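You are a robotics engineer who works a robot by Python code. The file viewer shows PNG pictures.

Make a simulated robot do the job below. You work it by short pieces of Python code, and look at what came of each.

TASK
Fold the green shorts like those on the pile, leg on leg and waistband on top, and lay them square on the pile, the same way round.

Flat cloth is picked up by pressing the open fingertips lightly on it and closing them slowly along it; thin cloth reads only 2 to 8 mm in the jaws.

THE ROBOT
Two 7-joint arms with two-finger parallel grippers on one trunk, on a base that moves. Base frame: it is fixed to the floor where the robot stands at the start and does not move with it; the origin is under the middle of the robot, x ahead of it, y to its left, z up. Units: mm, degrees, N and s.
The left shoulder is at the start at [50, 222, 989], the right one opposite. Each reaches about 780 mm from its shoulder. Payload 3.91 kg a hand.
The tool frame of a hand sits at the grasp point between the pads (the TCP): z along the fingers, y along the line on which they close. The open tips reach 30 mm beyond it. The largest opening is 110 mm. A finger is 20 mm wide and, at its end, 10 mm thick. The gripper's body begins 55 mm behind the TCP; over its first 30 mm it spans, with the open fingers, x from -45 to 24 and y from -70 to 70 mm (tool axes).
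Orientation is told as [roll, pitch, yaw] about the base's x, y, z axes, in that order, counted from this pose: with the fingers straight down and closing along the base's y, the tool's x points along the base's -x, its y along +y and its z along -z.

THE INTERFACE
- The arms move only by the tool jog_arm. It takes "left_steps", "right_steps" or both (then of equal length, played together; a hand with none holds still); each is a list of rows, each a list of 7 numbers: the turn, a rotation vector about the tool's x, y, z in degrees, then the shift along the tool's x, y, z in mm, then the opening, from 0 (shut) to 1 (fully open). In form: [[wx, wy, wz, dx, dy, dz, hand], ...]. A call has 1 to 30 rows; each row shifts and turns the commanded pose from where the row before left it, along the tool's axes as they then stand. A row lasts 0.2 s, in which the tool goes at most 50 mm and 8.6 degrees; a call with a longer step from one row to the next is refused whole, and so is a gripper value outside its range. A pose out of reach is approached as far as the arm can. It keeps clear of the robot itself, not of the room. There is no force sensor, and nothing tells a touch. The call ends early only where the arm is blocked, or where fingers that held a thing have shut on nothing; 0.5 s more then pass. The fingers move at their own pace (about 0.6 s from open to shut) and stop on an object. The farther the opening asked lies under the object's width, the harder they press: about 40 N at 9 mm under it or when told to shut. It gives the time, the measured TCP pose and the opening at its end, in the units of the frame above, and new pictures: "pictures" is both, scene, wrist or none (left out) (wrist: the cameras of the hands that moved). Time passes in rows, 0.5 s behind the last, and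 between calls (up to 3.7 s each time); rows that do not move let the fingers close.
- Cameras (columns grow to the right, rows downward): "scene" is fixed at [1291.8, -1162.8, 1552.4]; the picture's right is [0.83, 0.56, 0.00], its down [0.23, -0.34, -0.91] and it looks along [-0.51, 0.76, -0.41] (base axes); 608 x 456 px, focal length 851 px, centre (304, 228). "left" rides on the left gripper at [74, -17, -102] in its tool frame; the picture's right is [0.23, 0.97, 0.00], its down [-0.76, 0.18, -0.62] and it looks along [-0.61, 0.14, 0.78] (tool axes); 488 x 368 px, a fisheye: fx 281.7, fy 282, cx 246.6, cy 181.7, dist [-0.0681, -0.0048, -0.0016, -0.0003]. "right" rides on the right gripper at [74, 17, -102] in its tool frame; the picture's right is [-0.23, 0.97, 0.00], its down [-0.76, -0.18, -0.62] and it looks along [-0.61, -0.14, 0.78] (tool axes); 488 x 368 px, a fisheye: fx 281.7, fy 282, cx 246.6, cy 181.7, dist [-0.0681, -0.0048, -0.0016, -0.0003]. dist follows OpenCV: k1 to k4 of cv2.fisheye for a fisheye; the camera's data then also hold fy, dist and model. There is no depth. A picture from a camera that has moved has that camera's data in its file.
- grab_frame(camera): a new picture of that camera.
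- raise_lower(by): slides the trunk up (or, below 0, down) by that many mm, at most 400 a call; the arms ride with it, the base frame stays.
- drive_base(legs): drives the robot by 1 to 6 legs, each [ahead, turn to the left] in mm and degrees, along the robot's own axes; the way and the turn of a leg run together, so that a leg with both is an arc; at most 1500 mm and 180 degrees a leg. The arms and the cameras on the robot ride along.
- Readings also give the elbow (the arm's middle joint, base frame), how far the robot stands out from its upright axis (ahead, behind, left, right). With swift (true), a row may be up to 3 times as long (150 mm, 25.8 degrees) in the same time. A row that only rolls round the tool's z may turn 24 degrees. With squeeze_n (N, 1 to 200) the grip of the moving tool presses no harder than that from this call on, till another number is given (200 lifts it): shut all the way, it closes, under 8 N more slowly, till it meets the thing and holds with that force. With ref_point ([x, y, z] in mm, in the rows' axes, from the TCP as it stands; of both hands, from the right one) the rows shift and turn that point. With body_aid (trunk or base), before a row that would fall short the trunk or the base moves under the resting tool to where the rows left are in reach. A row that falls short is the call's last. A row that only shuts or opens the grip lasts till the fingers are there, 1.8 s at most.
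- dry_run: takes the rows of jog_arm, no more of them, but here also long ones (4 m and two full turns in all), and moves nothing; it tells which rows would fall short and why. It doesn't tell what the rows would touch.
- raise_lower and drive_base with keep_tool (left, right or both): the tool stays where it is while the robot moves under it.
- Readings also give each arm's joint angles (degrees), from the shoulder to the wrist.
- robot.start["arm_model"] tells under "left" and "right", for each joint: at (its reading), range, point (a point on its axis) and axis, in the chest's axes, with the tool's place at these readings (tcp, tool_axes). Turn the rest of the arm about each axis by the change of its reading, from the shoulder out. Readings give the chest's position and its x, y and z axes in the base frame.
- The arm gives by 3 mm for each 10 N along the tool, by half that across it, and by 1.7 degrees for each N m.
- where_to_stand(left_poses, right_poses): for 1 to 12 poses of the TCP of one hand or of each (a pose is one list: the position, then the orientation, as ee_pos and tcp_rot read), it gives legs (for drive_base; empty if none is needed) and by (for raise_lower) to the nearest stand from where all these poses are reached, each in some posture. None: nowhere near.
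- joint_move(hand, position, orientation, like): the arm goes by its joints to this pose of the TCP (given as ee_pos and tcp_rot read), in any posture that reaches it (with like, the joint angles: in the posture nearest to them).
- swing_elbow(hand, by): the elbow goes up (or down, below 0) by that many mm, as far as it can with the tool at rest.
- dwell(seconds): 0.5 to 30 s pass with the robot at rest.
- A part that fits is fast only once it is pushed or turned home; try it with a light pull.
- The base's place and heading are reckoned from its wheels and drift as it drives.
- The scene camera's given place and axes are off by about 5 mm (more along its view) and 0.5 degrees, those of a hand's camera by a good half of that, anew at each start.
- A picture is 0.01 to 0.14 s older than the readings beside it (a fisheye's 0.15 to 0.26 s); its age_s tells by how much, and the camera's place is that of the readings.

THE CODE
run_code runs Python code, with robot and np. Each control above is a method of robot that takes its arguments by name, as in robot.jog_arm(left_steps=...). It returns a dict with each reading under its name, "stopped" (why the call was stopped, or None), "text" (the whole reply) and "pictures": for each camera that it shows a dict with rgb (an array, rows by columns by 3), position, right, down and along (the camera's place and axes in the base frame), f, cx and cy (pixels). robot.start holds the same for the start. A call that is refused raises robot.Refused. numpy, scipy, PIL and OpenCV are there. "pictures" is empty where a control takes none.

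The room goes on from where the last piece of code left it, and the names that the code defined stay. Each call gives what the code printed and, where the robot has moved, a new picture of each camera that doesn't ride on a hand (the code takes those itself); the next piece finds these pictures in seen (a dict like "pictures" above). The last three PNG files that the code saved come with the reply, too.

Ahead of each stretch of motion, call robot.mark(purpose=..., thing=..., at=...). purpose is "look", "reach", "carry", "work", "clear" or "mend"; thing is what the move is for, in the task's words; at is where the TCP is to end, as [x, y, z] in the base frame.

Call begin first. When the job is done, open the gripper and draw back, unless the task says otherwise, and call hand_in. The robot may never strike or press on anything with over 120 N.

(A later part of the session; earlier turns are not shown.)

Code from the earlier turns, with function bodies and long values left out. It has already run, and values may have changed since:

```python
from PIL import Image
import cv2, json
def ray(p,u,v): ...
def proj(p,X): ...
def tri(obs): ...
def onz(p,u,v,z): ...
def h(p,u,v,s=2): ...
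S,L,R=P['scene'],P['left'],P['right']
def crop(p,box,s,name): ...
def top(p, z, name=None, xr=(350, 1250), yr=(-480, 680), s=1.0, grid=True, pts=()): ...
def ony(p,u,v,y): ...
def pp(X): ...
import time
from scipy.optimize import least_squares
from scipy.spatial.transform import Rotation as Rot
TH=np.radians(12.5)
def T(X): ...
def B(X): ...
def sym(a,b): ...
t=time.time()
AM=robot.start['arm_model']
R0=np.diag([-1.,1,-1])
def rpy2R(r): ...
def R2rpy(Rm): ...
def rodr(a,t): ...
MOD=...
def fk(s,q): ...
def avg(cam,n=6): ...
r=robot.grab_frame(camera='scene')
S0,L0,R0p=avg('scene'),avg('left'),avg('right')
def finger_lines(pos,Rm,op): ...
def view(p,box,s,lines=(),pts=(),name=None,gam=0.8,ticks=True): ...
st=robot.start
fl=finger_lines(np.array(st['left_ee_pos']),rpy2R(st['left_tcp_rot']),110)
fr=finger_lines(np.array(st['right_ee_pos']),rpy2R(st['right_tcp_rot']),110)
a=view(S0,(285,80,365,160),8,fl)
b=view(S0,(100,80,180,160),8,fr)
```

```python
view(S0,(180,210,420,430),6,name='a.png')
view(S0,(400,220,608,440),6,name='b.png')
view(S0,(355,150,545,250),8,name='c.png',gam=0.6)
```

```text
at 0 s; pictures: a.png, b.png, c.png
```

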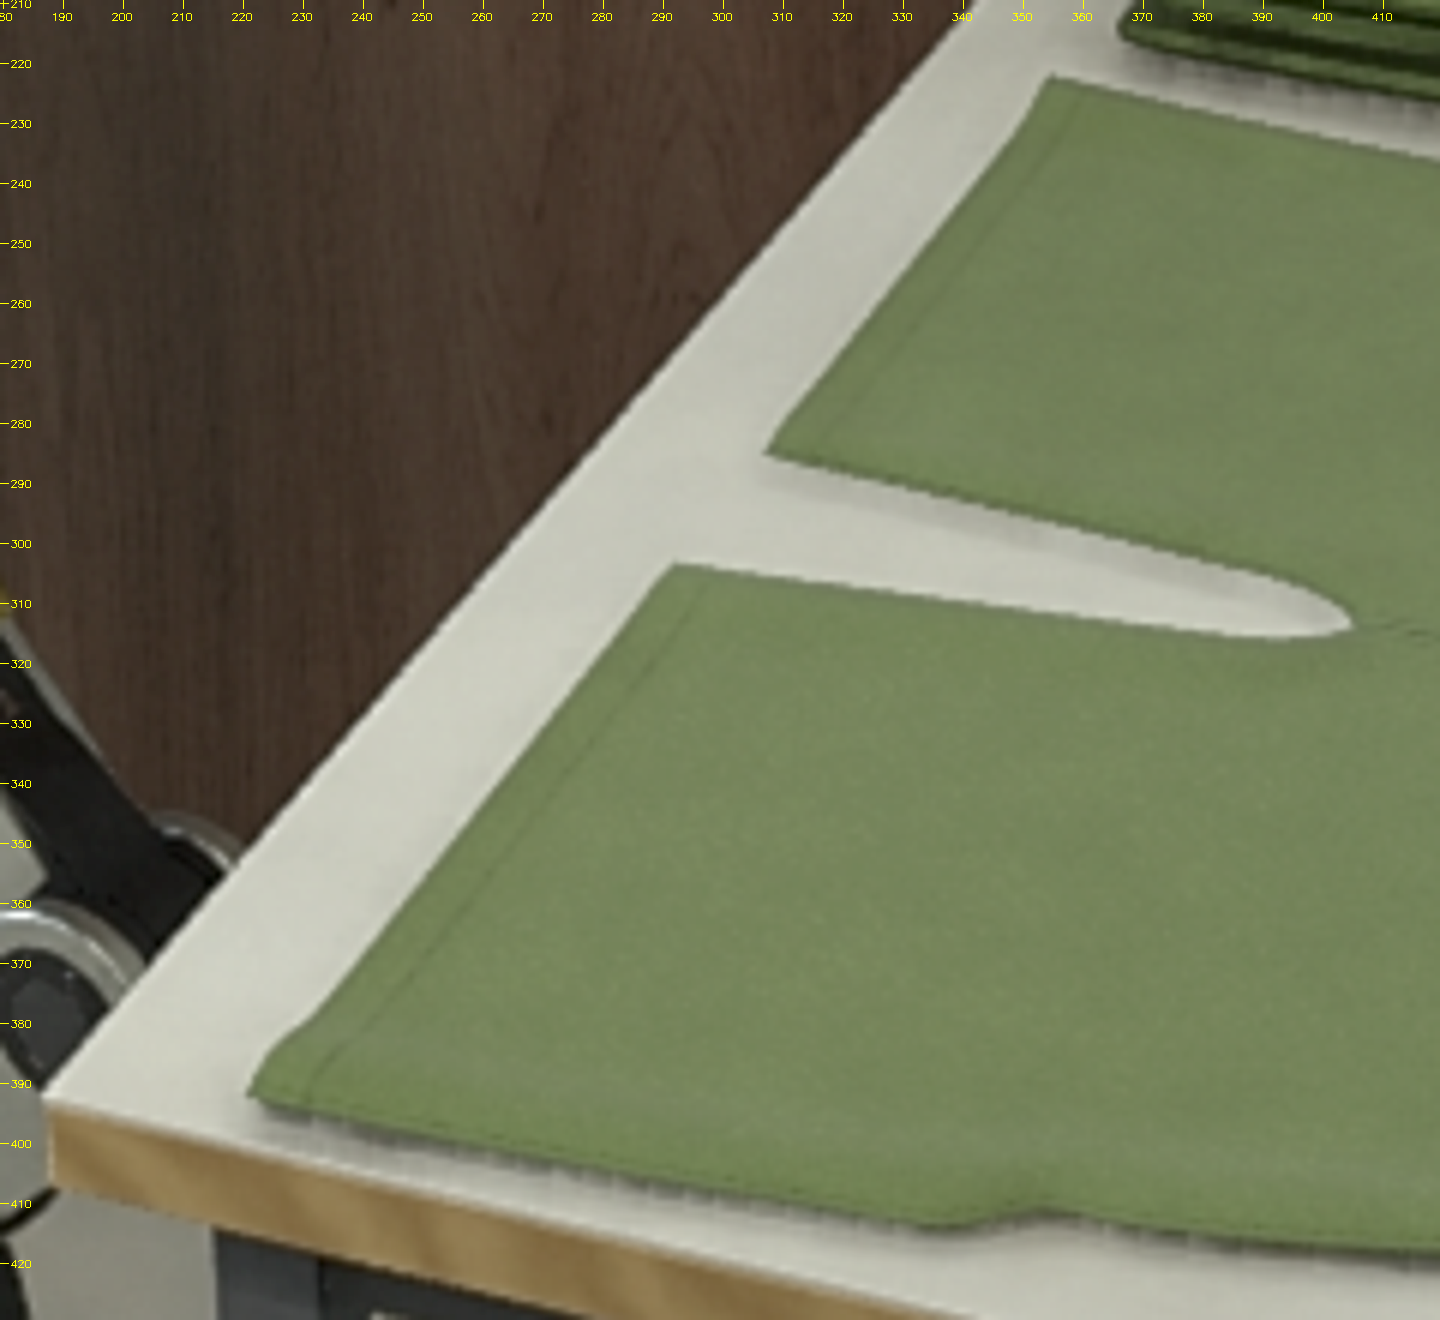

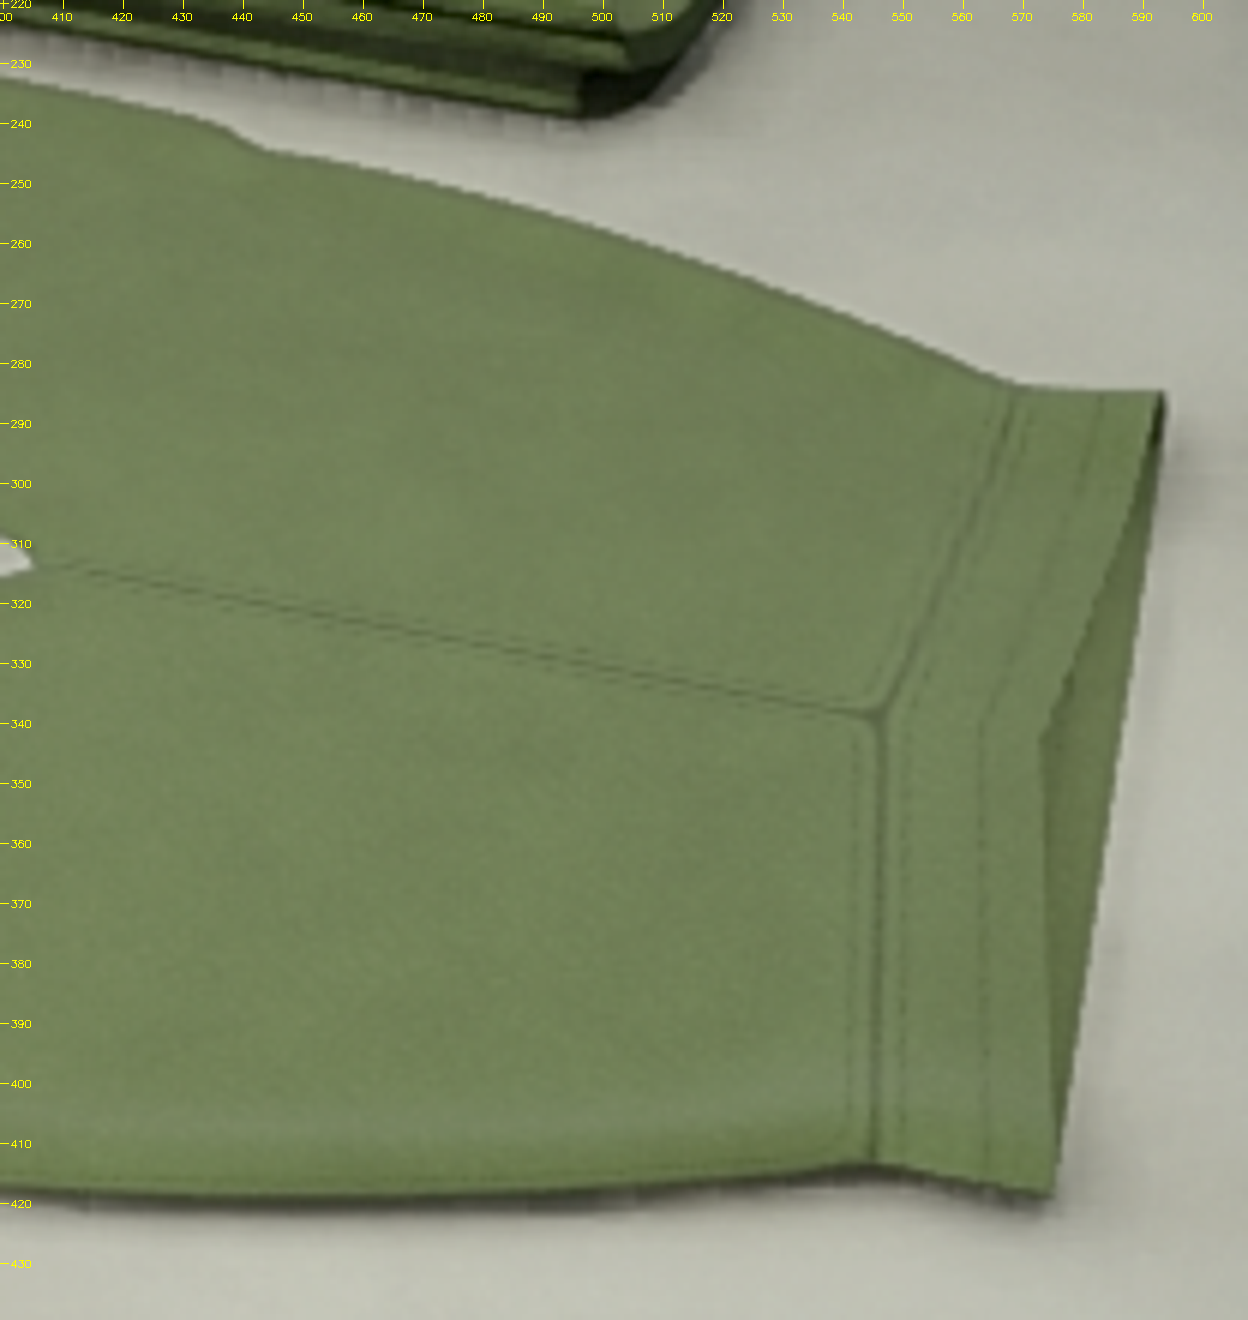

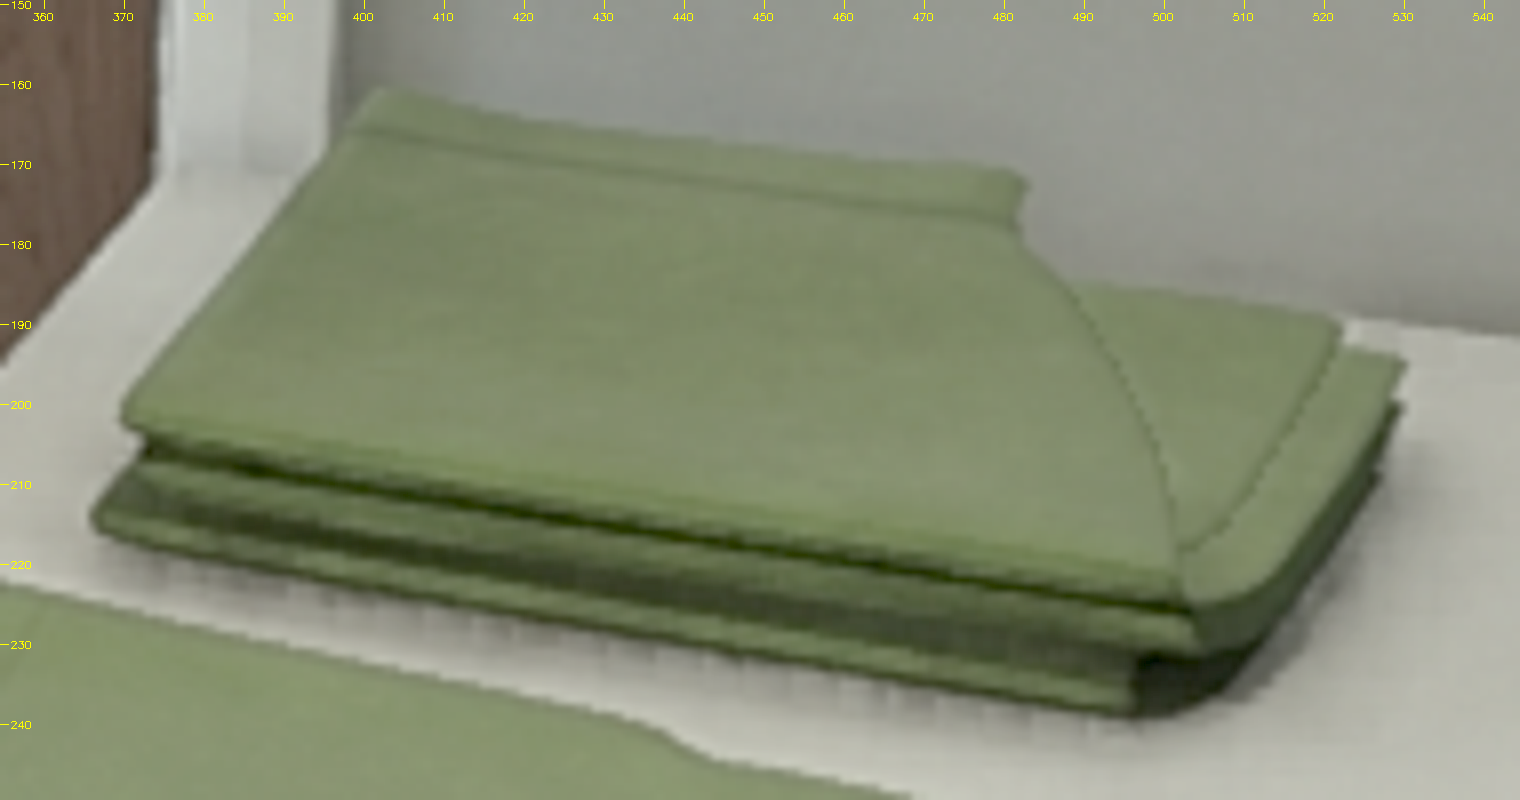

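```python
def corr(p,c):
    # c: rotation (deg) and shift (mm) in the camera's own axes
    M=np.stack([p['right'],p['down'],p['along']],1).astype(float)
    U,_,Vt=np.linalg.svd(M);M=U@Vt
    M2=M@Rot.from_rotvec(np.radians(c[:3])).as_matrix()
    q=dict(p);q['position']=np.array(p['position'])+M@c[3:6];q['right'],q['down'],q['along']=M2.T;return q
def toolpt(r,s,x): return np.array(r[s+'_ee_pos'])+rpy2R(r[s+'_tcp_rot'])@np.array(x,float)
x3=lambda u,v:((u+.5)/3-.5,(v+.5)/3-.5)
known=[('S',toolpt(st,'left',[0,-59,30]),(304.3,139.5)),('S',toolpt(st,'left',[0,59,30]),(338.5,123.2)),('S',toolpt(st,'right',[0,-59,30]),(120.5,150.6)),('S',toolpt(st,'right',[0,59,30]),(170,132.9)),
('L',toolpt(st,'left',[10,-55,30]),x3(437,308)),('L',toolpt(st,'left',[-10,-55,30]),x3(435,401)),('L',toolpt(st,'left',[10,55,30]),x3(1021,427)),('L',toolpt(st,'left',[-10,55,30]),x3(985,507)),
('R',toolpt(st,'right',[10,55,30]),x3(1042,313)),('R',toolpt(st,'right',[-10,55,30]),x3(1043,403)),('R',toolpt(st,'right',[10,-55,30]),x3(428,443)),('R',toolpt(st,'right',[-10,-55,30]),x3(463,520))]
free=dict(LO=dict(S=(354.6,221.9),L=(294.5,92.2),R=(459.8,130.5)),LI=dict(S=(306.7,285.2),L=(98.8,98.5),R=(338.8,178.2)),RI=dict(S=(291.8,303.2),L=(65.5,104.5),R=(303.5,191.5)),RO=dict(S=(220.3,391.8),R=(176.2,235.5)),TC=dict(S=(186.5,392.3),R=(159.8,216.8)),TL=dict(S=(374.3,172),L=(470,90.5)),
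 PW1=dict(S=(402.6,160.5),L=(464.8,131.8)),PW2=dict(S=(482.9,171.5),L=(428.8,215.5)),FR=dict(L=x3(377,108),R=x3(651,268)),FL=dict(L=x3(991,92),R=x3(1180,79)))
names=list(free);C0=dict(S=S0,L=L0,R=R0p)
X0=np.array([tri([(C0[k],*v) for k,v in free[n].items()])[0] for n in names])
def res(x):
    C={k:corr(C0[k],x[6*i:6*i+6]) for i,k in enumerate('SLR')};X=dict(zip(names,x[19:].reshape(-1,3)));zt=x[18]
    r=[x[0:6]/[.5,.5,.5,5,5,10],x[6:12]/[.3,.3,.3,3,3,5],x[12:18]/[.3,.3,.3,3,3,5]]
    for k,Xk,uv in known: r.append((proj(C[k],Xk)-uv)/(.5 if k=='S' else 1.5))
    for n in names:
        for k,uv in free[n].items(): r.append((proj(C[k],X[n])-uv)/(2 if n in('TL','PW1','PW2','FR','FL') else .6))
    r.append([(X['TC'][2]-zt)/.3,(X['TL'][2]-zt)/.3,(X['LI'][2]-zt-4)/2,(X['RI'][2]-zt-4)/2,(X['LO'][2]-zt-7)/3,(X['RO'][2]-zt-7)/3,(X['LO'][2]-X['RO'][2])/1.5,(X['LI'][2]-X['RI'][2])/1,X['FR'][2]/5,X['FL'][2]/5])
    return np.concatenate([np.ravel(a) for a in r])
sol=least_squares(res,np.r_[np.zeros(18),830,X0.ravel()]);x=sol.x
print(sol.cost,x[:18].reshape(3,6).round(2),x[18],np.sqrt(np.linalg.inv(sol.jac.T@sol.jac)[18,18]))
CC=dict(scene=x[:6],left=x[6:12],right=x[12:18]);ZT=x[18]
XX=dict(zip(names,x[19:].reshape(-1,3)))
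for n in names: print(n,XX[n].round(1),T(XX[n]).round(1))
print(sol.fun.round(1))
Sc=corr(S0,CC['scene'])
for n,uv,dz in [('crotch',(405,314),3),('cf',(546,338.5),4),('WL',(593.5,284.7),8),('WR',(575,418.8),8),('WLs',(569,283.5),8),('WRs',(545,413.3),8),('edge',(340,212),0),('edgeR',(450,455),0),('wall',(530,189.5),0),('wall',(607,200),0)]:
    print(n,T(onz(Sc,*uv,ZT+dz)).round(1))
```

```text
20.631223989816082 [[-0.72  0.34 -0.03  3.49 -0.12  6.01]
 [ 0.02 -0.07 -0.05  3.36  1.16 -0.16]
 [-0.17  0.44  0.05 -0.27 -2.72  8.09]] 815.766184657268 1.3209709805410537
LO [500.2 236.1 825.3] [539.5 122.3 825.3]
LI [561.7 -38.1 821.2] [ 540.1 -158.7  821.2]
RI [ 576.9 -105.8  821.4] [ 540.3 -228.1  821.4]
RO [ 637.  -378.1  824.9] [ 540.1 -507.   824.9]
TC [ 587.5 -395.9  815.7] [ 487.9 -513.7  815.7]
TL [379.7 541.8 815.8] [488.  446.8 815.8]
PW1 [451.3 535.3 856.4] [556.4 425.  856.4]
PW2 [637.  574.9 857.9] [746.4 423.4 857.9]
FR [ 6.265e+02 -3.533e+02 -4.000e-01] [ 5.352e+02 -4.805e+02 -4.000e-01]
FL [4.341e+02 5.134e+02 1.000e-01] [5.349e+02 4.073e+02 1.000e-01]
[-1.4  0.7 -0.1  0.7 -0.   0.6  0.1 -0.2 -0.2  1.1  0.4 -0.  -0.6  1.5
  0.2 -0.1 -0.9  1.6  1.4 -0.9 -1.  -0.4  1.4  1.  -1.7 -0.6  0.8 -0.2
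  0.   0.3 -0.  -0.2 -0.4  0.2 -1.2 -0.8 -0.2  1.5 -0.2 -1.4  1.1  0.3
 -0.2  1.1  0.2 -0.3  0.5  0.5 -0.4  0.3 -0.1  0.5  0.4 -0.4  0.8  0.4
 -0.4 -0.3 -0.  -0.6  0.2 -0.  -0.2 -0.1 -0.5 -0.7  0.2  1.1  0.5 -0.4
 -0.2 -0.4 -0.6  0.7  0.4  0.5 -0.2  0.3  0.2  0.2 -0.6 -0.3  0.5  0.1
  0.2  0.1 -0.3  0.  -0.4 -0.   0.7  0.8  0.9  0.7  0.3 -0.2 -0.1  0. ]
crotch [ 728.8 -188.3  818.8]
cf [ 959.5 -183.   819.8]
WL [1018.2   24.6  823.8]
WR [1020.7 -386.4  823.8]
WLs [977.   13.4 823.8]
WRs [ 980.8 -388.7  823.8]
edge [487.3 183.6 815.8]
edgeR [ 874.9 -513.   815.8]
wall [851.4 463.  815.8]
wall [1019.4  462.3  815.8]
at 0 s; pictures: none, as the robot has not moved
```

```python
def ttop(p,z,name=None,ur=(450,1100),vr=(-560,500),s=1.0,grid=True,pts=(),polys=(),gam=0.75,F=None):
    F=F or (lambda U,V:(np.cos(TH)*U-np.sin(TH)*V,np.sin(TH)*U+np.cos(TH)*V))
    us=np.arange(ur[1],ur[0],-1/s);vs=np.arange(vr[1],vr[0],-1/s)
    U,V=np.meshgrid(us,vs,indexing='ij');X,Y=F(U,V)
    uv=proj(p,np.stack([X,Y,np.full_like(X,z)],-1)).astype(np.float32)
    im=cv2.remap(p['rgb'],uv[...,0],uv[...,1],cv2.INTER_CUBIC)
    im=np.clip(255*(im/255.)**gam,0,255).astype(np.uint8).copy()
    f=lambda q:(int(round((vr[1]-q[1])*s)),int(round((ur[1]-q[0])*s)))
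    if grid:
        ov=im.copy()
        for x in range(-(-ur[0]//50)*50,ur[1],50): cv2.line(ov,f((x,vr[0])),f((x,vr[1])),(255,255,255) if x%100 else (0,255,255),1)
        for y in range(-(-vr[0]//50)*50,vr[1],50): cv2.line(ov,f((ur[0],y)),f((ur[1],y)),(255,255,255) if y%100 else (0,255,255),1)
        im=cv2.addWeighted(ov,.22,im,.78,0)
        for x in range(-(-ur[0]//50)*50,ur[1],50): cv2.putText(im,str(x),(2,f((x,0))[1]-2),0,.42,(255,0,0),1)
        for y in range(-(-vr[0]//50)*50,vr[1],50): cv2.putText(im,str(y),(f((0,y))[0]+2,12),0,.42,(255,0,0),1)
    for q in pts: cv2.circle(im,f(q),3,(255,0,255),-1)
    for pl in polys: cv2.polylines(im,[np.array([f(q) for q in pl])],False,(255,0,255),1)
    if name: Image.fromarray(im).save(name)
    return im
Lc=corr(L0,CC['left'])
ttop(Sc,822,'a.png',s=1.3)
a=ttop(Sc,856,ur=(480,920),vr=(100,500),s=1.8);b=ttop(Lc,856,ur=(480,920),vr=(100,500),s=1.8)
Image.fromarray(np.hstack([a,b])).save('b.png')
```

```text
at 0 s; pictures: a.png, b.png
```

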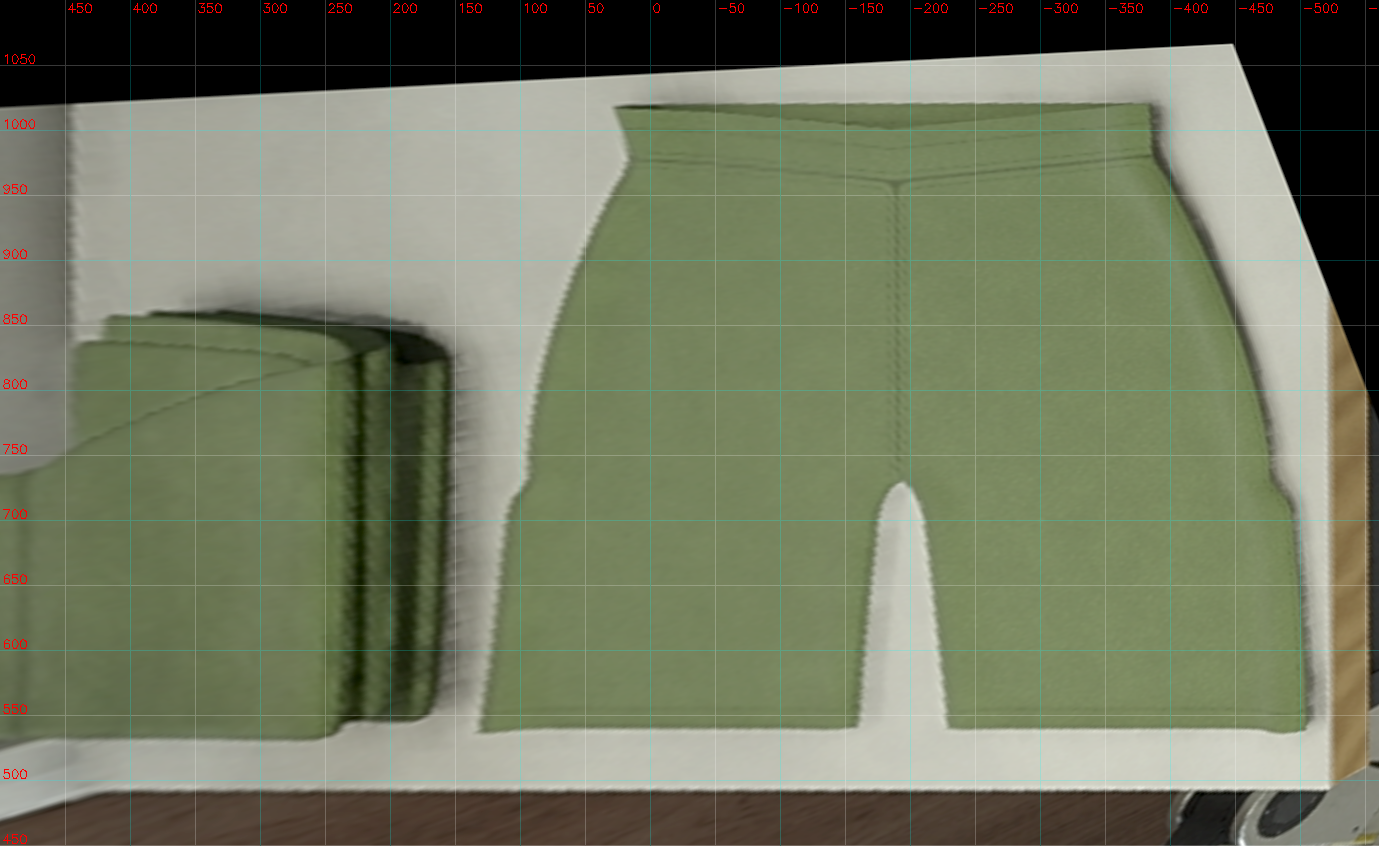

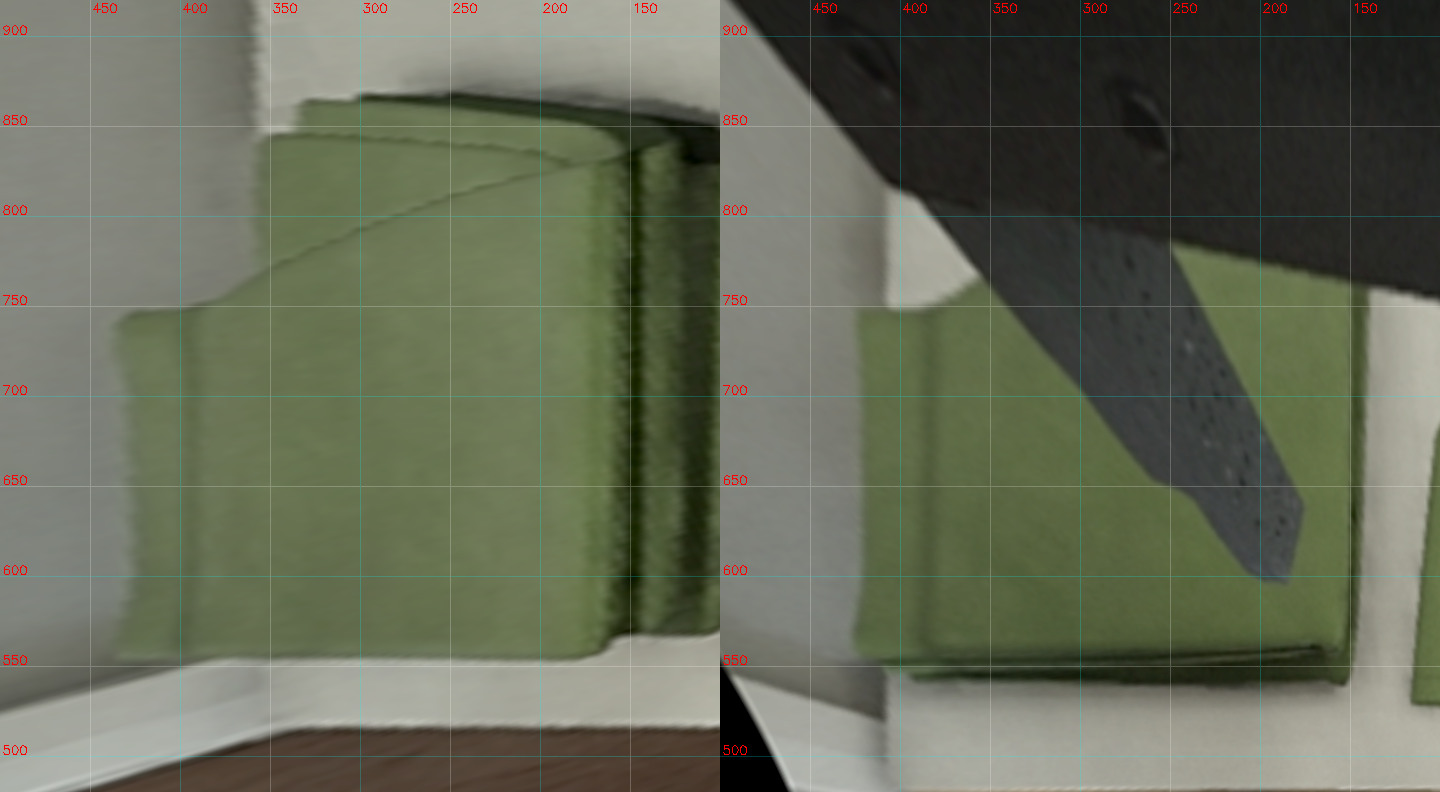

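```python
from scipy.spatial.transform import Slerp
Rx=lambda a:Rot.from_euler('x',a,degrees=True).as_matrix()
Ry=lambda a:Rot.from_euler('y',a,degrees=True).as_matrix()
Rz=lambda a:Rot.from_euler('z',a,degrees=True).as_matrix()
def tp(u,v,z,al=0,be=0,yaw=0):
    # fingertip centre (u,v,z) in table axes -> TCP pose in table axes
    Rm=Rx(al)@Ry(-be)@Rz(yaw)@R0
    return np.array([u,v,z],float)-30*Rm[:,2],Rm
def emu(pose,stand):
    u0,v0,psi,dz=stand;M=Rz(-psi)
    return M@(pose[0]-[u0,v0,dz]),M@pose[1]
def torows(cur,poses,ops):
    rows=[];p,Rm=cur
    for (q,Q),o in zip(poses,ops):
        rows.append([*np.degrees(Rot.from_matrix(Rm.T@Q).as_rotvec()),*(Rm.T@(q-p)),float(o)]);p,Rm=q,Q
    return [[float(a) for a in r] for r in rows]
def curpose(r,s): return np.array(r[s+'_ee_pos']),rpy2R(r[s+'_tcp_rot'])
def fold1(be=35,ale=45,alf=0,uN=565,uF=988):
    N=[tp(uN,92,ZT+40,0,0,-180),tp(uN,92,ZT,0,0,-180),tp(uN,69,ZT,0,0,-180)]
    F=[tp(uF,-12,ZT+40,0,be,180),tp(uF,-12,ZT,0,be,180),tp(uF,-35,ZT,0,be,180)]
    for ph,rr,a in [(20,.82,.3),(45,.78,.55),(70,.85,.7),(90,.92,.8),(120,.94,.9),(150,.96,1),(175,1,1)]:
        c,s=np.cos(np.radians(ph))*rr,np.sin(np.radians(ph))*rr
        N.append(tp(uN,-192+261*c,ZT+261*s,ale*a,0,-180));F.append(tp(uF,-186+151*c,ZT+151*s,alf*a,be,180))
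    return N,F
def wristd(s,pose):
    w=pose[0]-190*pose[1][:,2];return np.linalg.norm(w-[50,222 if s=='left' else -222,989])
cands=[]
for u0 in (320,350,380):
  for v0 in (-120,-160,-200,-240):
    for psi in (0,-12.5,-25):
      for dz in (100,150,200,240):
        N,F=fold1(be=40);sd=(u0,v0,psi,dz)
        dn=[wristd('right',emu(p,sd)) for p in N];df=[wristd('left',emu(p,sd)) for p in F]
        if max(dn+df)<578: cands.append((sd,round(max(dn)),round(min(dn)),round(max(df))))
for c in cands: print(c)
```

```text
((320, -120, -25, 100), 527, 328, 562)
((320, -120, -25, 150), 534, 309, 572)
((320, -160, -25, 100), 560, 321, 534)
((320, -160, -25, 150), 567, 308, 545)
((320, -200, -12.5, 100), 577, 268, 557)
((350, -120, -25, 100), 511, 301, 542)
((350, -120, -25, 150), 518, 281, 552)
((350, -120, -25, 200), 531, 268, 567)
((350, -160, -12.5, 100), 528, 249, 561)
((350, -160, -12.5, 150), 535, 232, 571)
((350, -160, -25, 100), 545, 294, 513)
((350, -160, -25, 150), 552, 280, 524)
((350, -160, -25, 200), 564, 274, 540)
((350, -160, -25, 240), 576, 271, 555)
((350, -200, -12.5, 100), 565, 241, 534)
((350, -200, -12.5, 150), 571, 224, 545)
((380, -120, -12.5, 100), 480, 236, 569)
((380, -120, -25, 100), 496, 276, 522)
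((380, -120, -25, 150), 504, 253, 533)
((380, -120, -25, 200), 516, 239, 549)
((380, -120, -25, 240), 530, 235, 564)
((380, -160, -12.5, 100), 516, 224, 540)
((380, -160, -12.5, 150), 524, 205, 550)
((380, -160, -12.5, 200), 536, 197, 565)
((380, -160, -25, 100), 531, 267, 493)
((380, -160, -25, 150), 539, 252, 504)
((380, -160, -25, 200), 550, 245, 521)
((380, -160, -25, 240), 563, 241, 537)
((380, -200, 0, 100), 534, 176, 557)
((380, -200, 0, 150), 541, 151, 567)
((380, -200, -12.5, 100), 554, 215, 512)
((380, -200, -12.5, 150), 561, 195, 523)
((380, -200, -12.5, 200), 572, 187, 539)
((380, -200, -25, 100), 567, 259, 465)
((380, -200, -25, 150), 574, 243, 477)
((380, -240, 0, 100), 573, 170, 532)
at 0 s; pictures: none, as the robot has not moved
```

```python
def interp(a,b,t):
    return a[0]*(1-t)+b[0]*t, a[1]@Rot.from_rotvec(t*Rot.from_matrix(a[1].T@b[1]).as_rotvec()).as_matrix()
def test1(sd,**k):
    N,F=fold1(**k)
    cl,cr=curpose(st,'left'),curpose(st,'right')
    N=[emu(p,sd) for p in N];F=[emu(p,sd) for p in F]
    mL=((cl[0]+F[0][0])/2+[0,0,0],rpy2R([0,0,90]));mR=((cr[0]+N[0][0])/2+[0,0,-40],rpy2R([0,0,-90]))
    Lr=torows(cl,[mL]+F,[.5]*20);Rr=torows(cr,[mR]+N,[.5]*20)
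    try: return robot.dry_run(left_steps=Lr,right_steps=Rr)['text']
    except robot.Refused as e: return 'REF '+str(e)
for sd in [(350,-120,-25,100),(350,-120,-25,150),(350,-120,-25,200),(350,-160,-25,150),(350,-160,-25,200),(350,-160,-12.5,150),(380,-120,-25,200),(380,-160,-12.5,200),(380,-160,-25,200),(380,-120,-25,240)]:
    print(sd,test1(sd,be=40)[:700],'\n')
```

```text
(350, -120, -25, 100) right hand would fall short: row 2, 3, 4, 5 (row 2: the arm would meet the robot's body; short by 174.0 mm and 42.0 degrees; another posture of the arm reaches the last pose; with body_aid the robot looks for a place from which the rows are in reach) 

(350, -120, -25, 150) right hand would fall short: row 2, 3, 4, 5 (row 2: the arm would meet the robot's body; short by 203.0 mm and 47.0 degrees; another posture of the arm reaches the last pose; with body_aid the robot looks for a place from which the rows are in reach) 

(350, -120, -25, 200) right hand would fall short: row 2, 3, 4, 5 (row 2: the arm would meet the robot's body; short by 235.0 mm and 52.0 degrees; another posture of the arm reaches the last pose; with body_aid the robot looks for a place from which the rows are in reach) 

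(350, -160, -25, 150) right hand would fall short: row 2, 3, 4, 5 (row 2: joint 2 at its end (1 is at the shoulder); short by 198.0 mm and 43.0 degrees; another posture of the arm reaches the last pose; with body_aid the robot looks for a place from which the rows are in reach) 

(350, -160, -25, 200) right hand would fall short: row 2, 3, 4, 5, 6 (row 2: the arm would meet the robot's body; short by 265.0 mm and 56.0 degrees; another posture of the arm reaches the last pose; with body_aid the robot looks for a place from which the rows are in reach) 

(350, -160, -12.5, 150) right hand would fall short: row 2, 3, 4, 5 (row 2: the arm would meet the robot's body; short by 204.0 mm and 58.0 degrees; another posture of the arm reaches the last pose; with body_aid the robot looks for a place from which the rows are in reach) 

(380, -120, -25, 200) right hand would fall short: row 2, 3, 4, 5, 6 (row 2: the arm would meet the robot's body; short by 241.0 mm and 53.0 degrees; another posture of the arm reaches the last pose; with body_aid the robot looks for a place from which the rows are in reach) 

(380, -160, -12.5, 200) right hand would fall short: row 2, 3, 4, 5, 8, 9, 10, 11 (row 2: the arm would meet the robot's body; short by 235.0 mm and 63.0 degrees; another posture of the arm reaches the last pose; with body_aid the robot looks for a place from which the rows are in reach) 

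(380, -160, -25, 200) right hand would fall short: row 2, 3, 4, 5, 6, 7, 8 (row 2: the arm would meet the robot's body; short by 270.0 mm and 57.0 degrees; another posture of the arm reaches the last pose; with body_aid the robot looks for a place from which the rows are in reach) 

(380, -120, -25, 240) right hand would fall short: row 2, 3, 4, 5, 6 (row 2: the arm would meet the robot's body; short by 259.0 mm and 55.0 degrees; another posture of the arm reaches the last pose; with body_aid the robot looks for a place from which the rows are in reach)
at 0 s; pictures: scene
```

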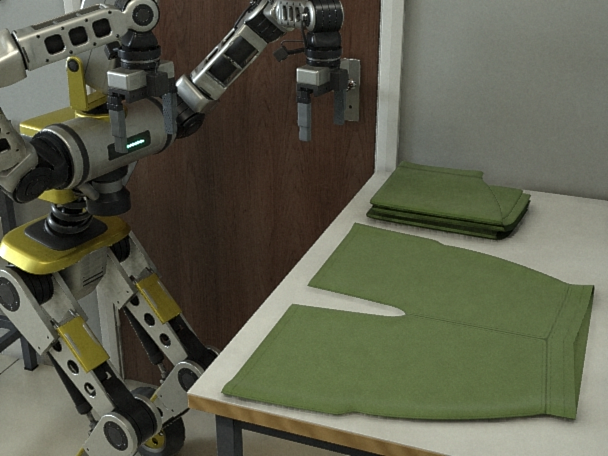

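```python
def tpc(u,v,z,al=0,be=0,yaw=0):
    # like tp, but (u,v,z) is the lowest edge of the fingertips
    p,Rm=tp(u,v,z,al,be,yaw);x=Rm[:,0]
    if abs(x[2])>1e-3: p=p+10*x*np.sign(x[2])
    return p,Rm
def fold1(be=40,al0=50,ale=85,alf=0,uN=572,uF=985):
    N=[tpc(uN,103,ZT+50,al0,0,-90),tpc(uN,103,ZT,al0,0,-90),tpc(uN,103,ZT,al0,0,-90)]
    F=[tpc(uF,-12,ZT+50,0,be,180),tpc(uF,-12,ZT,0,be,180),tpc(uF,-35,ZT,0,be,180)]
    for ph,rr,a in [(20,.82,.1),(45,.78,.3),(70,.85,.45),(90,.92,.6),(120,.94,.8),(150,.96,1),(173,.96,1)]:
        c,s=np.cos(np.radians(ph))*rr,np.sin(np.radians(ph))*rr
        N.append(tpc(uN,-192+290*c,ZT+290*s,al0+(ale-al0)*a,0,-90));F.append(tpc(uF,-186+151*c,ZT+151*s,alf*a,be,180))
    return N,F
def test1(sd,**k):
    N,F=fold1(**k)
    cl,cr=curpose(st,'left'),curpose(st,'right')
    N=[emu(p,sd) for p in N];F=[emu(p,sd) for p in F]
    mL=((cl[0]+F[0][0])/2+[0,0,30],rpy2R([0,0,90]));mR=interp(cr,N[0],.5)
    Lr=torows(cl,[mL]+F,[.5]*20);Rr=torows(cr,[mR]+N,[.5]*20)
    try: t=robot.dry_run(left_steps=Lr,right_steps=Rr)['text']
    except robot.Refused as e: return 'REF '+str(e)
    import re
    return re.sub(r'; (another|no clear|with body).*?\)',')',t).replace('\n',' | ').replace(' (1 is at the shoulder)','')
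for sd in [(u0,v0,psi,dz) for u0 in (300,340) for v0 in(-120,-170) for psi in (0,-12.5,-25) for dz in(50,130)]:
    print(sd,test1(sd,be=45)[:400])
```

```text
(300, -120, 0, 50) left hand would fall short: row 9, 10, 11 (row 9: joint 2 at its end; short by 44.0 mm and 0.0 degrees)
(300, -120, 0, 130) left hand would fall short: row 9, 10, 11 (row 9: joint 2 at its end; short by 37.0 mm and 0.0 degrees)
(300, -120, -12.5, 50) left hand would fall short: row 10, 11 (row 10: joint 2 at its end; short by 11.0 mm and 0.0 degrees)
(300, -120, -12.5, 130) left hand would fall short: row 10, 11 (row 10: joint 2 at its end; short by 16.0 mm and 0.0 degrees)
(300, -120, -25, 50) right hand would fall short: row 2 (row 2: the arm would meet the robot's body; short by 17.0 mm and 3.0 degrees)
(300, -120, -25, 130) every row is in reach
(300, -170, 0, 50) left hand would fall short: row 10, 11 (row 10: joint 2 at its end; short by 58.0 mm and 0.0 degrees)
(300, -170, 0, 130) left hand would fall short: row 10, 11 (row 10: joint 2 at its end; short by 58.0 mm and 0.0 degrees)
(300, -170, -12.5, 50) right hand would fall short: row 2 (row 2: the arm would meet the robot's body; short by 27.0 mm and 4.0 degrees)
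(300, -170, -12.5, 130) right hand would fall short: row 2 (row 2: the arm would meet the robot's body; short by 67.0 mm and 10.0 degrees)
(300, -170, -25, 50) right hand would fall short: row 2, 3, 4, 5 (row 2: the arm would meet the robot's body; short by 77.0 mm and 11.0 degrees)
(300, -170, -25, 130) right hand would fall short: row 2, 3, 4, 5 (row 2: joint 2 at its end; short by 42.0 mm and 6.0 degrees)
(340, -120, 0, 50) left hand would fall short: row 10, 11 (row 10: joint 2 at its end; short by 73.0 mm and 0.0 degrees) | right hand would fall short: row 7, 8, 9, 10, 11 (row 7: joint 4 at its end; short by 70.0 mm and 4.0 degrees)
(340, -120, 0, 130) left hand would fall short: row 10, 11 (row 10: joint 2 at its end; short by 70.0 mm and 0.0 degrees) | right hand would fall short: row 7, 8, 9, 10, 11 (row 7: joint 4 at its end; short by 99.0 mm and 5.0 degrees)
(340, -120, -12.5, 50) every row is in reach
(340, -120, -12.5, 130) left hand would fall short: row 11 (row 11: joint 2 at its end; short by 10.0 mm and 0.0 degrees; the last pose is in reach with the trunk moved by -50.0 mm)
(340, -120, -25, 50) right hand would fall short: row 2 (row 2: the arm would meet the robot's body; short by 35.0 mm and 6.0 degrees)
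(340, -120, -25, 130) right hand would fall short: row 2 (row 2: the arm would meet the robot's body; short by 62.0 mm and 9.0 degrees)
(340, -170, 0, 50) left hand would fall short: row 10, 11 (row 10: joint 2 at its end; short by 5.0 mm and 0.0 degrees) | right hand would fall short: row 2, 9 (row 2: the arm would meet the robot's body; short by 14.0 mm and 3.0 degrees)
(340, -170, 0, 130) left hand would fall short: row 10, 11 (row 10: the arm would meet the other arm; short by 14.0 mm and 0.0 degrees) | right hand would fall short: row 2, 7, 8, 9, 10, 11 (row 2: the arm would meet the robot's body; short by 22.0 mm and 4.0 degrees)
(340, -170, -12.5, 50) right hand would fall short: row 2 (row 2: the arm would meet the robot's body; short by 57.0 mm and 10.0 degrees)
(340, -170, -12.5, 130) right hand would fall short: row 2 (row 2: the arm would meet the robot's body; short by 90.0 mm and 13.0 degrees)
(340, -170, -25, 50) right hand would fall short: row 2, 3, 4, 5, 6, 7, 8 (row 2: the arm would meet the robot's body; short by 86.0 mm and 12.0 degrees)
(340, -170, -25, 130) right hand would fall short: row 2, 3, 4 (row 2: the arm would meet the robot's body; short by 112.0 mm and 14.0 degrees)
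at 0 s; pictures: scene
```

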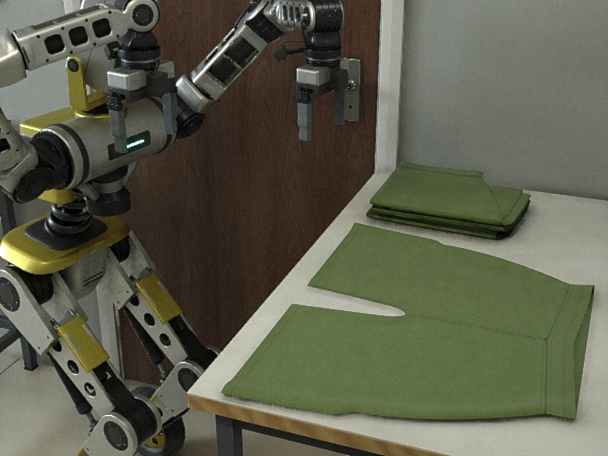

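```python
t=time.time()
for sd in [(u0,v0,psi,dz) for u0 in (310,335,360) for v0 in(-70,-100) for psi in (-17,-23,-29) for dz in(60,140)]:
    print(sd,test1(sd,be=42,al0=47,ale=80)[:300])
print(time.time()-t)
```

```text
(310, -70, -17, 60) left hand would fall short: row 10, 11 (row 10: joint 2 at its end; short by 45.0 mm and 0.0 degrees)
(310, -70, -17, 140) left hand would fall short: row 10, 11 (row 10: joint 2 at its end; short by 45.0 mm and 0.0 degrees)
(310, -70, -23, 60) left hand would fall short: row 11 (row 11: joint 2, 4 at its end; short by 48.0 mm and 0.0 degrees)
(310, -70, -23, 140) left hand would fall short: row 10, 11 (row 10: the arm is stretched; short by 5.0 mm and 0.0 degrees)
(310, -70, -29, 60) every row is in reach
(310, -70, -29, 140) left hand would fall short: row 11 (row 11: joint 4 at its end; short by 5.0 mm and 0.0 degrees; the last pose is in reach with the trunk moved by -50.0 mm)
(310, -100, -17, 60) left hand would fall short: row 11 (row 11: joint 2 at its end; short by 56.0 mm and 0.0 degrees) | right hand would fall short: row 3 (row 3: the arm would meet the robot's body; short by 38.0 mm and 0.0 degrees)
(310, -100, -17, 140) left hand would fall short: row 10, 11 (row 10: joint 2 at its end; short by 8.0 mm and 0.0 degrees)
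(310, -100, -23, 60) right hand would fall short: row 2 (row 2: the arm would meet the robot's body; short by 8.0 mm and 1.0 degrees)
(310, -100, -23, 140) left hand would fall short: row 11 (row 11: the arm is stretched; short by 9.0 mm and 0.0 degrees; the last pose is in reach with the trunk moved by -50.0 mm)
(310, -100, -29, 60) right hand would fall short: row 2 (row 2: the arm would meet the robot's body; short by 26.0 mm and 4.0 degrees)
(310, -100, -29, 140) every row is in reach
(335, -70, -17, 60) left hand would fall short: row 10, 11 (row 10: joint 2 at its end; short by 13.0 mm and 0.0 degrees)
(335, -70, -17, 140) left hand would fall short: row 10, 11 (row 10: joint 2 at its end; short by 14.0 mm and 0.0 degrees)
(335, -70, -23, 60) right hand would fall short: row 3 (row 3: the arm would meet the robot's body; short by 46.0 mm and 0.0 degrees)
(335, -70, -23, 140) left hand would fall short: row 11 (row 11: joint 2 at its end; short by 20.0 mm and 0.0 degrees; the last pose is in reach with the trunk moved by -50.0 mm) | right hand would fall short: row 2 (row 2: the arm would meet the robot's body; short by 19.0 mm and 3.0 degrees)
(335, -70, -29, 60) right hand would fall short: row 2 (row 2: the arm would meet the robot's body; short by 4.0 mm and 1.0 degrees)
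(335, -70, -29, 140) right hand would fall short: row 2, 3, 4, 5 (row 2: the arm would meet the robot's body; short by 115.0 mm and 16.0 degrees)
(335, -100, -17, 60) right hand would fall short: row 2 (row 2: the arm would meet the robot's body; short by 13.0 mm and 2.0 degrees)
(335, -100, -17, 140) left hand would fall short: row 11 (row 11: joint 2 at its end; short by 24.0 mm and 0.0 degrees; the last pose is in reach with the trunk moved by -100.0 mm) | right hand would fall short: row 2 (row 2: the arm would meet the robot's body; short by 38.0 mm and 6.0 degrees)
(335, -100, -23, 60) right hand would fall short: row 2 (row 2: the arm would meet the robot's body; short by 37.0 mm and 6.0 degrees)
(335, -100, -23, 140) right hand would fall short: row 2 (row 2: the arm would meet the robot's body; short by 51.0 mm and 7.0 degrees)
(335, -100, -29, 60) right hand would fall short: row 2 (row 2: the arm would meet the robot's body; short by 36.0 mm and 6.0 degrees)
(335, -100, -29, 140) right hand would fall short: row 2, 3, 4, 5, 6 (row 2: the arm would meet the robot's body; short by 149.0 mm and 20.0 degrees)
(360, -70, -17, 60) left hand would fall short: row 11 (row 11: joint 2 at its end; short by 20.0 mm and 0.0 degrees) | right hand would fall short: row 3, 4, 5, 6, 7, 8, 9, 10, 11 (row 3: the arm would meet the robot's body; short by 18.0 mm and 0.0 degrees)
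(360, -70, -17, 140) left hand would fall short: row 11 (row 11: joint 2 at its end; short by 46.0 mm and 0.0 degrees) | right hand would fall short: row 2, 3, 5, 6, 7, 8, 9, 10, 11 (row 2: the arm would meet the robot's body; short by 13.0 mm and 2.0 degrees)
(360, -70, -23, 60) right hand would fall short: row 2, 3, 4, 5 (row 2: the arm would meet the robot's body; short by 7.0 mm and 1.0 degrees)
(360, -70, -23, 140) right hand would fall short: row 2, 3, 4, 5, 6 (row 2: the arm would meet the robot's body; short by 111.0 mm and 16.0 degrees)
(360, -70, -29, 60) right hand would fall short: row 2, 3, 4 (row 2: the arm would meet the robot's body; short by 59.0 mm and 9.0 degrees)
(360, -70, -29, 140) right hand would fall short: row 2, 3, 4, 5, 6 (row 2: the arm would meet the robot's body; short by 153.0 mm and 20.0 degrees)
(360, -100, -17, 60) every row is in reach
(360, -100, -17, 140) right hand would fall short: row 2, 5, 6, 7, 8, 9, 10, 11 (row 2: the arm would meet the robot's body; short by 55.0 mm and 8.0 degrees)
(360, -100, -23, 60) every row is in reach
(360, -100, -23, 140) right hand would fall short: row 2, 3, 4, 5, 6 (row 2: the arm would meet the robot's body; short by 138.0 mm and 19.0 degrees)
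(360, -100, -29, 60) right hand would fall short: row 2, 3, 4, 5, 6, 7 (row 2: the arm would meet the robot's body; short by 127.0 mm and 18.0 degrees)
(360, -100, -29, 140) right hand would fall short: row 2, 3, 4, 5, 6 (row 2: the arm would meet the robot's body; short by 170.0 mm and 22.0 degrees)
70.41275000572205
at 0 s; pictures: scene
```

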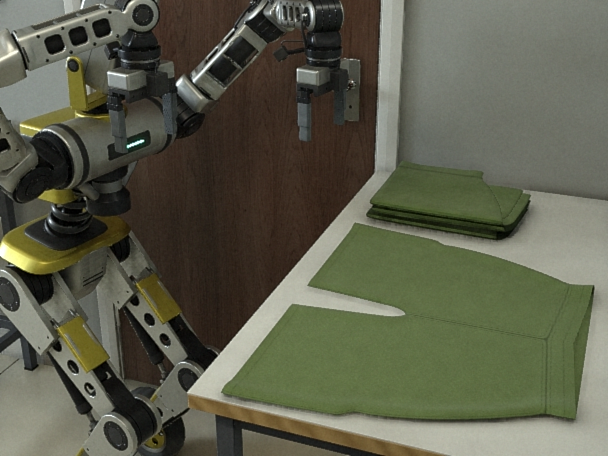

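```python
def hp(u,v,z,head,tilt,flip=False,roll=0,low=True):
    # fingers lean by 'tilt' toward table heading 'head' (0=+u, 90=+v); jaws close across that heading; camera on the upper side
    Rm=Rx(roll)@Rz(head)@Ry(-tilt)@Rz(0 if flip else 180)@R0
    p=np.array([u,v,z],float)-30*Rm[:,2];x=Rm[:,0]
    if low: p=p+10*x*np.clip(x[2]/0.1,-1,1)
    return p,Rm
def fold1(be=40,bee=45,al0=45,ale=80,g0=25,ge=-10,fh=0,uN=577,uF=983):
    N=[hp(uN,97,ZT+50,90+g0,al0),hp(uN,97,ZT,90+g0,al0),hp(uN,97,ZT,90+g0,al0)]
    F=[hp(uF,-12,ZT+50,0,be),hp(uF,-12,ZT,0,be),hp(uF,-35,ZT,0,be)]
    for ph,rr,a,b in [(20,.82,.1,0),(45,.78,.3,0),(70,.85,.45,0),(90,.92,.6,.1),(120,.94,.8,.5),(150,.96,1,1),(173,.96,1,1)]:
        c,s=np.cos(np.radians(ph))*rr,np.sin(np.radians(ph))*rr
        N.append(hp(uN,-192+290*c,ZT+290*s,90+g0+(ge-g0)*b,al0+(ale-al0)*a));F.append(hp(uF,-186+151*c,ZT+151*s,fh*a,be+(bee-be)*a))
    return N,F
t=time.time()
for sd in [(u0,v0,psi,dz) for u0 in (340,365) for v0 in(-90,-120) for psi in (-15,-22,-29) for dz in(30,80)]:
    print(sd,test1(sd)[:300])
print(time.time()-t)
```

```text
(340, -90, -15, 30) left hand would fall short: row 11 (row 11: joint 2 at its end; short by 10.0 mm and 0.0 degrees)
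(340, -90, -15, 80) left hand would fall short: row 11 (row 11: joint 2 at its end; short by 20.0 mm and 0.0 degrees)
(340, -90, -22, 30) every row is in reach
(340, -90, -22, 80) every row is in reach
(340, -90, -29, 30) every row is in reach
(340, -90, -29, 80) every row is in reach
(340, -120, -15, 30) every row is in reach
(340, -120, -15, 80) every row is in reach
(340, -120, -22, 30) every row is in reach
(340, -120, -22, 80) every row is in reach
(340, -120, -29, 30) right hand would fall short: row 2, 3, 4, 5 (row 2: joint 2 at its end; short by 40.0 mm and 4.0 degrees)
(340, -120, -29, 80) right hand would fall short: row 2, 3, 4 (row 2: joint 2 at its end; short by 42.0 mm and 4.0 degrees)
(365, -90, -15, 30) every row is in reach
(365, -90, -15, 80) every row is in reach
(365, -90, -22, 30) every row is in reach
(365, -90, -22, 80) right hand would fall short: row 5, 6, 7, 8, 9, 10 (row 5: the arm would meet the robot's body; short by 19.0 mm and 1.0 degrees)
(365, -90, -29, 30) left hand would fall short: row 2 (row 2: the arm would meet the other arm; short by 4.0 mm and 3.0 degrees) | right hand would fall short: row 2, 6, 7, 8, 9 (row 2: the arm would meet the other arm; short by 11.0 mm and 1.0 degrees)
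(365, -90, -29, 80) right hand would fall short: row 2, 5, 6, 7, 8, 9, 10 (row 2: the arm would meet the robot's body; short by 78.0 mm and 9.0 degrees)
(365, -120, -15, 30) every row is in reach
(365, -120, -15, 80) every row is in reach
(365, -120, -22, 30) every row is in reach
(365, -120, -22, 80) every row is in reach
(365, -120, -29, 30) left hand would fall short: row 4, 5 (row 4: the arm would meet the other arm; short by 10.0 mm and 0.0 degrees) | right hand would fall short: row 2, 3, 4, 6, 7, 8, 9 (row 2: the arm would meet the robot's body; short by 96.0 mm and 11.0 degrees)
(365, -120, -29, 80) left hand would fall short: row 2 (row 2: the arm would meet the other arm; short by 22.0 mm and 14.0 degrees) | right hand would fall short: row 2, 3, 4 (row 2: the arm would meet the other arm; short by 45.0 mm and 5.0 degrees)
32.627012968063354
at 0 s; pictures: scene
```

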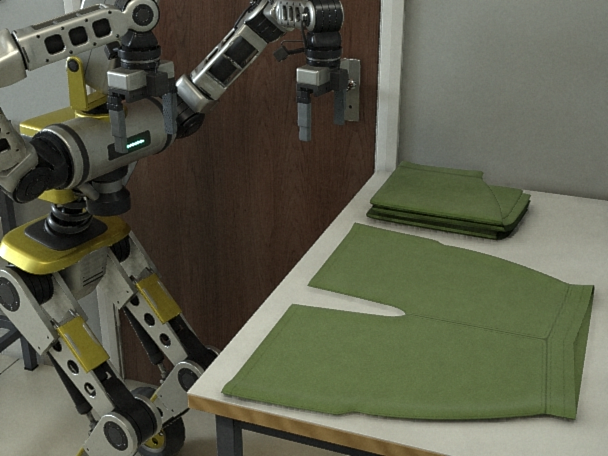

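```python
import re
def dr(Lr,Rr):
    try: t=robot.dry_run(left_steps=Lr,right_steps=Rr)['text']
    except robot.Refused as e: return 'REF '+str(e)
    return re.sub(r'; (another|no clear|with body).*?\)',')',t).replace('\n',' | ').replace(' (1 is at the shoulder)','')
def test2(sdA,sdB,yl=90,yr=-90,a0=45,a1=60):
    cl,cr=curpose(st,'left'),curpose(st,'right')
    Ls=[emu(tp(767,-215,ZT+100,0,0,yl),sdA),emu(tp(767,-215,ZT,0,0,yl),sdA)];Rs=[emu(tp(767,-455,ZT+100,0,0,yr),sdA),emu(tp(767,-455,ZT,0,0,yr),sdA)]
    sdA2=(*sdA[:3],sdB[3])
    Ls.append(emu(tp(767,-215,ZT+290,0,0,yl),sdA2));Rs.append(emu(tp(767,-455,ZT+290,0,0,yr),sdA2))
    for v,z,a in [(200,1150,25),(385,1130,a0),(300,1020,50),(190,880,a1)]:
        Ls.append(emu(tp(578,v,z,a,0,yl+90),sdB));Rs.append(emu(tp(818,v,z,a,0,yr+90),sdB))
    mR=(Rs[0][0]*.5+cr[0]*.5,rpy2R([0,0,-100]));mL=(Ls[0][0]*.5+cl[0]*.5,rpy2R([0,0,100]))
    return dr(torows(cl,[mL]+Ls,[.5]*20),torows(cr,[mR]+Rs,[.5]*20))
for yl,yr in[(90,-90),(90,-270),(270,-270)]:
  for sdB in [(350,-110,35,200),(350,-110,42,200),(330,-60,40,200),(350,-110,40,240)]:
    print(yl,yr,sdB,test2((350,-110,-20,50),sdB,yl,yr)[:400])
print('door plate',[T(onz(Sc,350,v,z)).round() for v,z in((84,1000),(84,950),(84,1050))])
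o,d=ray(Sc,351,84);o,d=T(o),T(d);print(o+d*(440-o[1])/d[1])
```

```text
90 -90 (350, -110, 35, 200) every row is in reach
90 -90 (350, -110, 42, 200) every row is in reach
90 -90 (330, -60, 40, 200) every row is in reach
90 -90 (350, -110, 40, 240) every row is in reach
90 -270 (350, -110, 35, 200) every row is in reach
90 -270 (350, -110, 42, 200) every row is in reach
90 -270 (330, -60, 40, 200) every row is in reach
90 -270 (350, -110, 40, 240) every row is in reach
270 -270 (350, -110, 35, 200) left hand would fall short: row 2, 3, 4 (row 2: joint 7 at its end; short by 2.0 mm and 3.0 degrees)
270 -270 (350, -110, 42, 200) left hand would fall short: row 2, 3, 4 (row 2: joint 7 at its end; short by 2.0 mm and 3.0 degrees)
270 -270 (330, -60, 40, 200) left hand would fall short: row 2, 3, 4 (row 2: joint 7 at its end; short by 2.0 mm and 3.0 degrees)
270 -270 (350, -110, 40, 240) left hand would fall short: row 2, 3, 4 (row 2: joint 7 at its end; short by 2.0 mm and 3.0 degrees)
door plate [array([ 392.,  529., 1000.]), array([336., 705., 950.]), array([ 448.,  353., 1050.])]
[ 422.88158583  440.         1025.56689762]
at 0 s; pictures: scene
```

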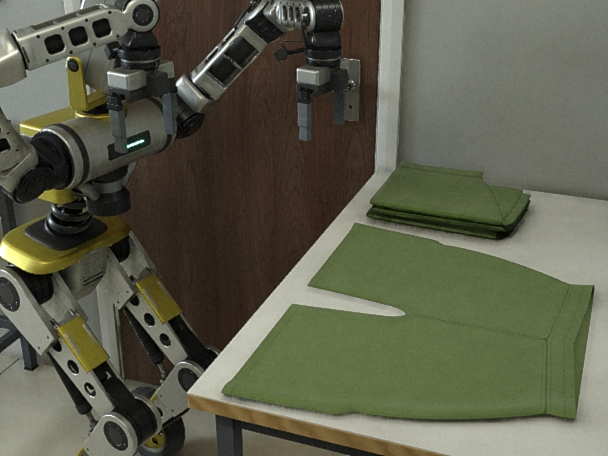

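```python
for sd in [(u0,v0,psi,0) for u0 in (345,360) for v0 in(-98,-115) for psi in (-19,-23)]:
    print(sd,test1(sd)[:300])
```

```text
(345, -98, -19, 0) every row is in reach
(345, -98, -23, 0) every row is in reach
(345, -115, -19, 0) every row is in reach
(345, -115, -23, 0) every row is in reach
(360, -98, -19, 0) every row is in reach
(360, -98, -23, 0) every row is in reach
(360, -115, -19, 0) every row is in reach
(360, -115, -23, 0) right hand would fall short: row 6, 7, 8 (row 6: the arm would meet the robot's body; short by 58.0 mm and 4.0 degrees)
at 0 s; pictures: scene
```

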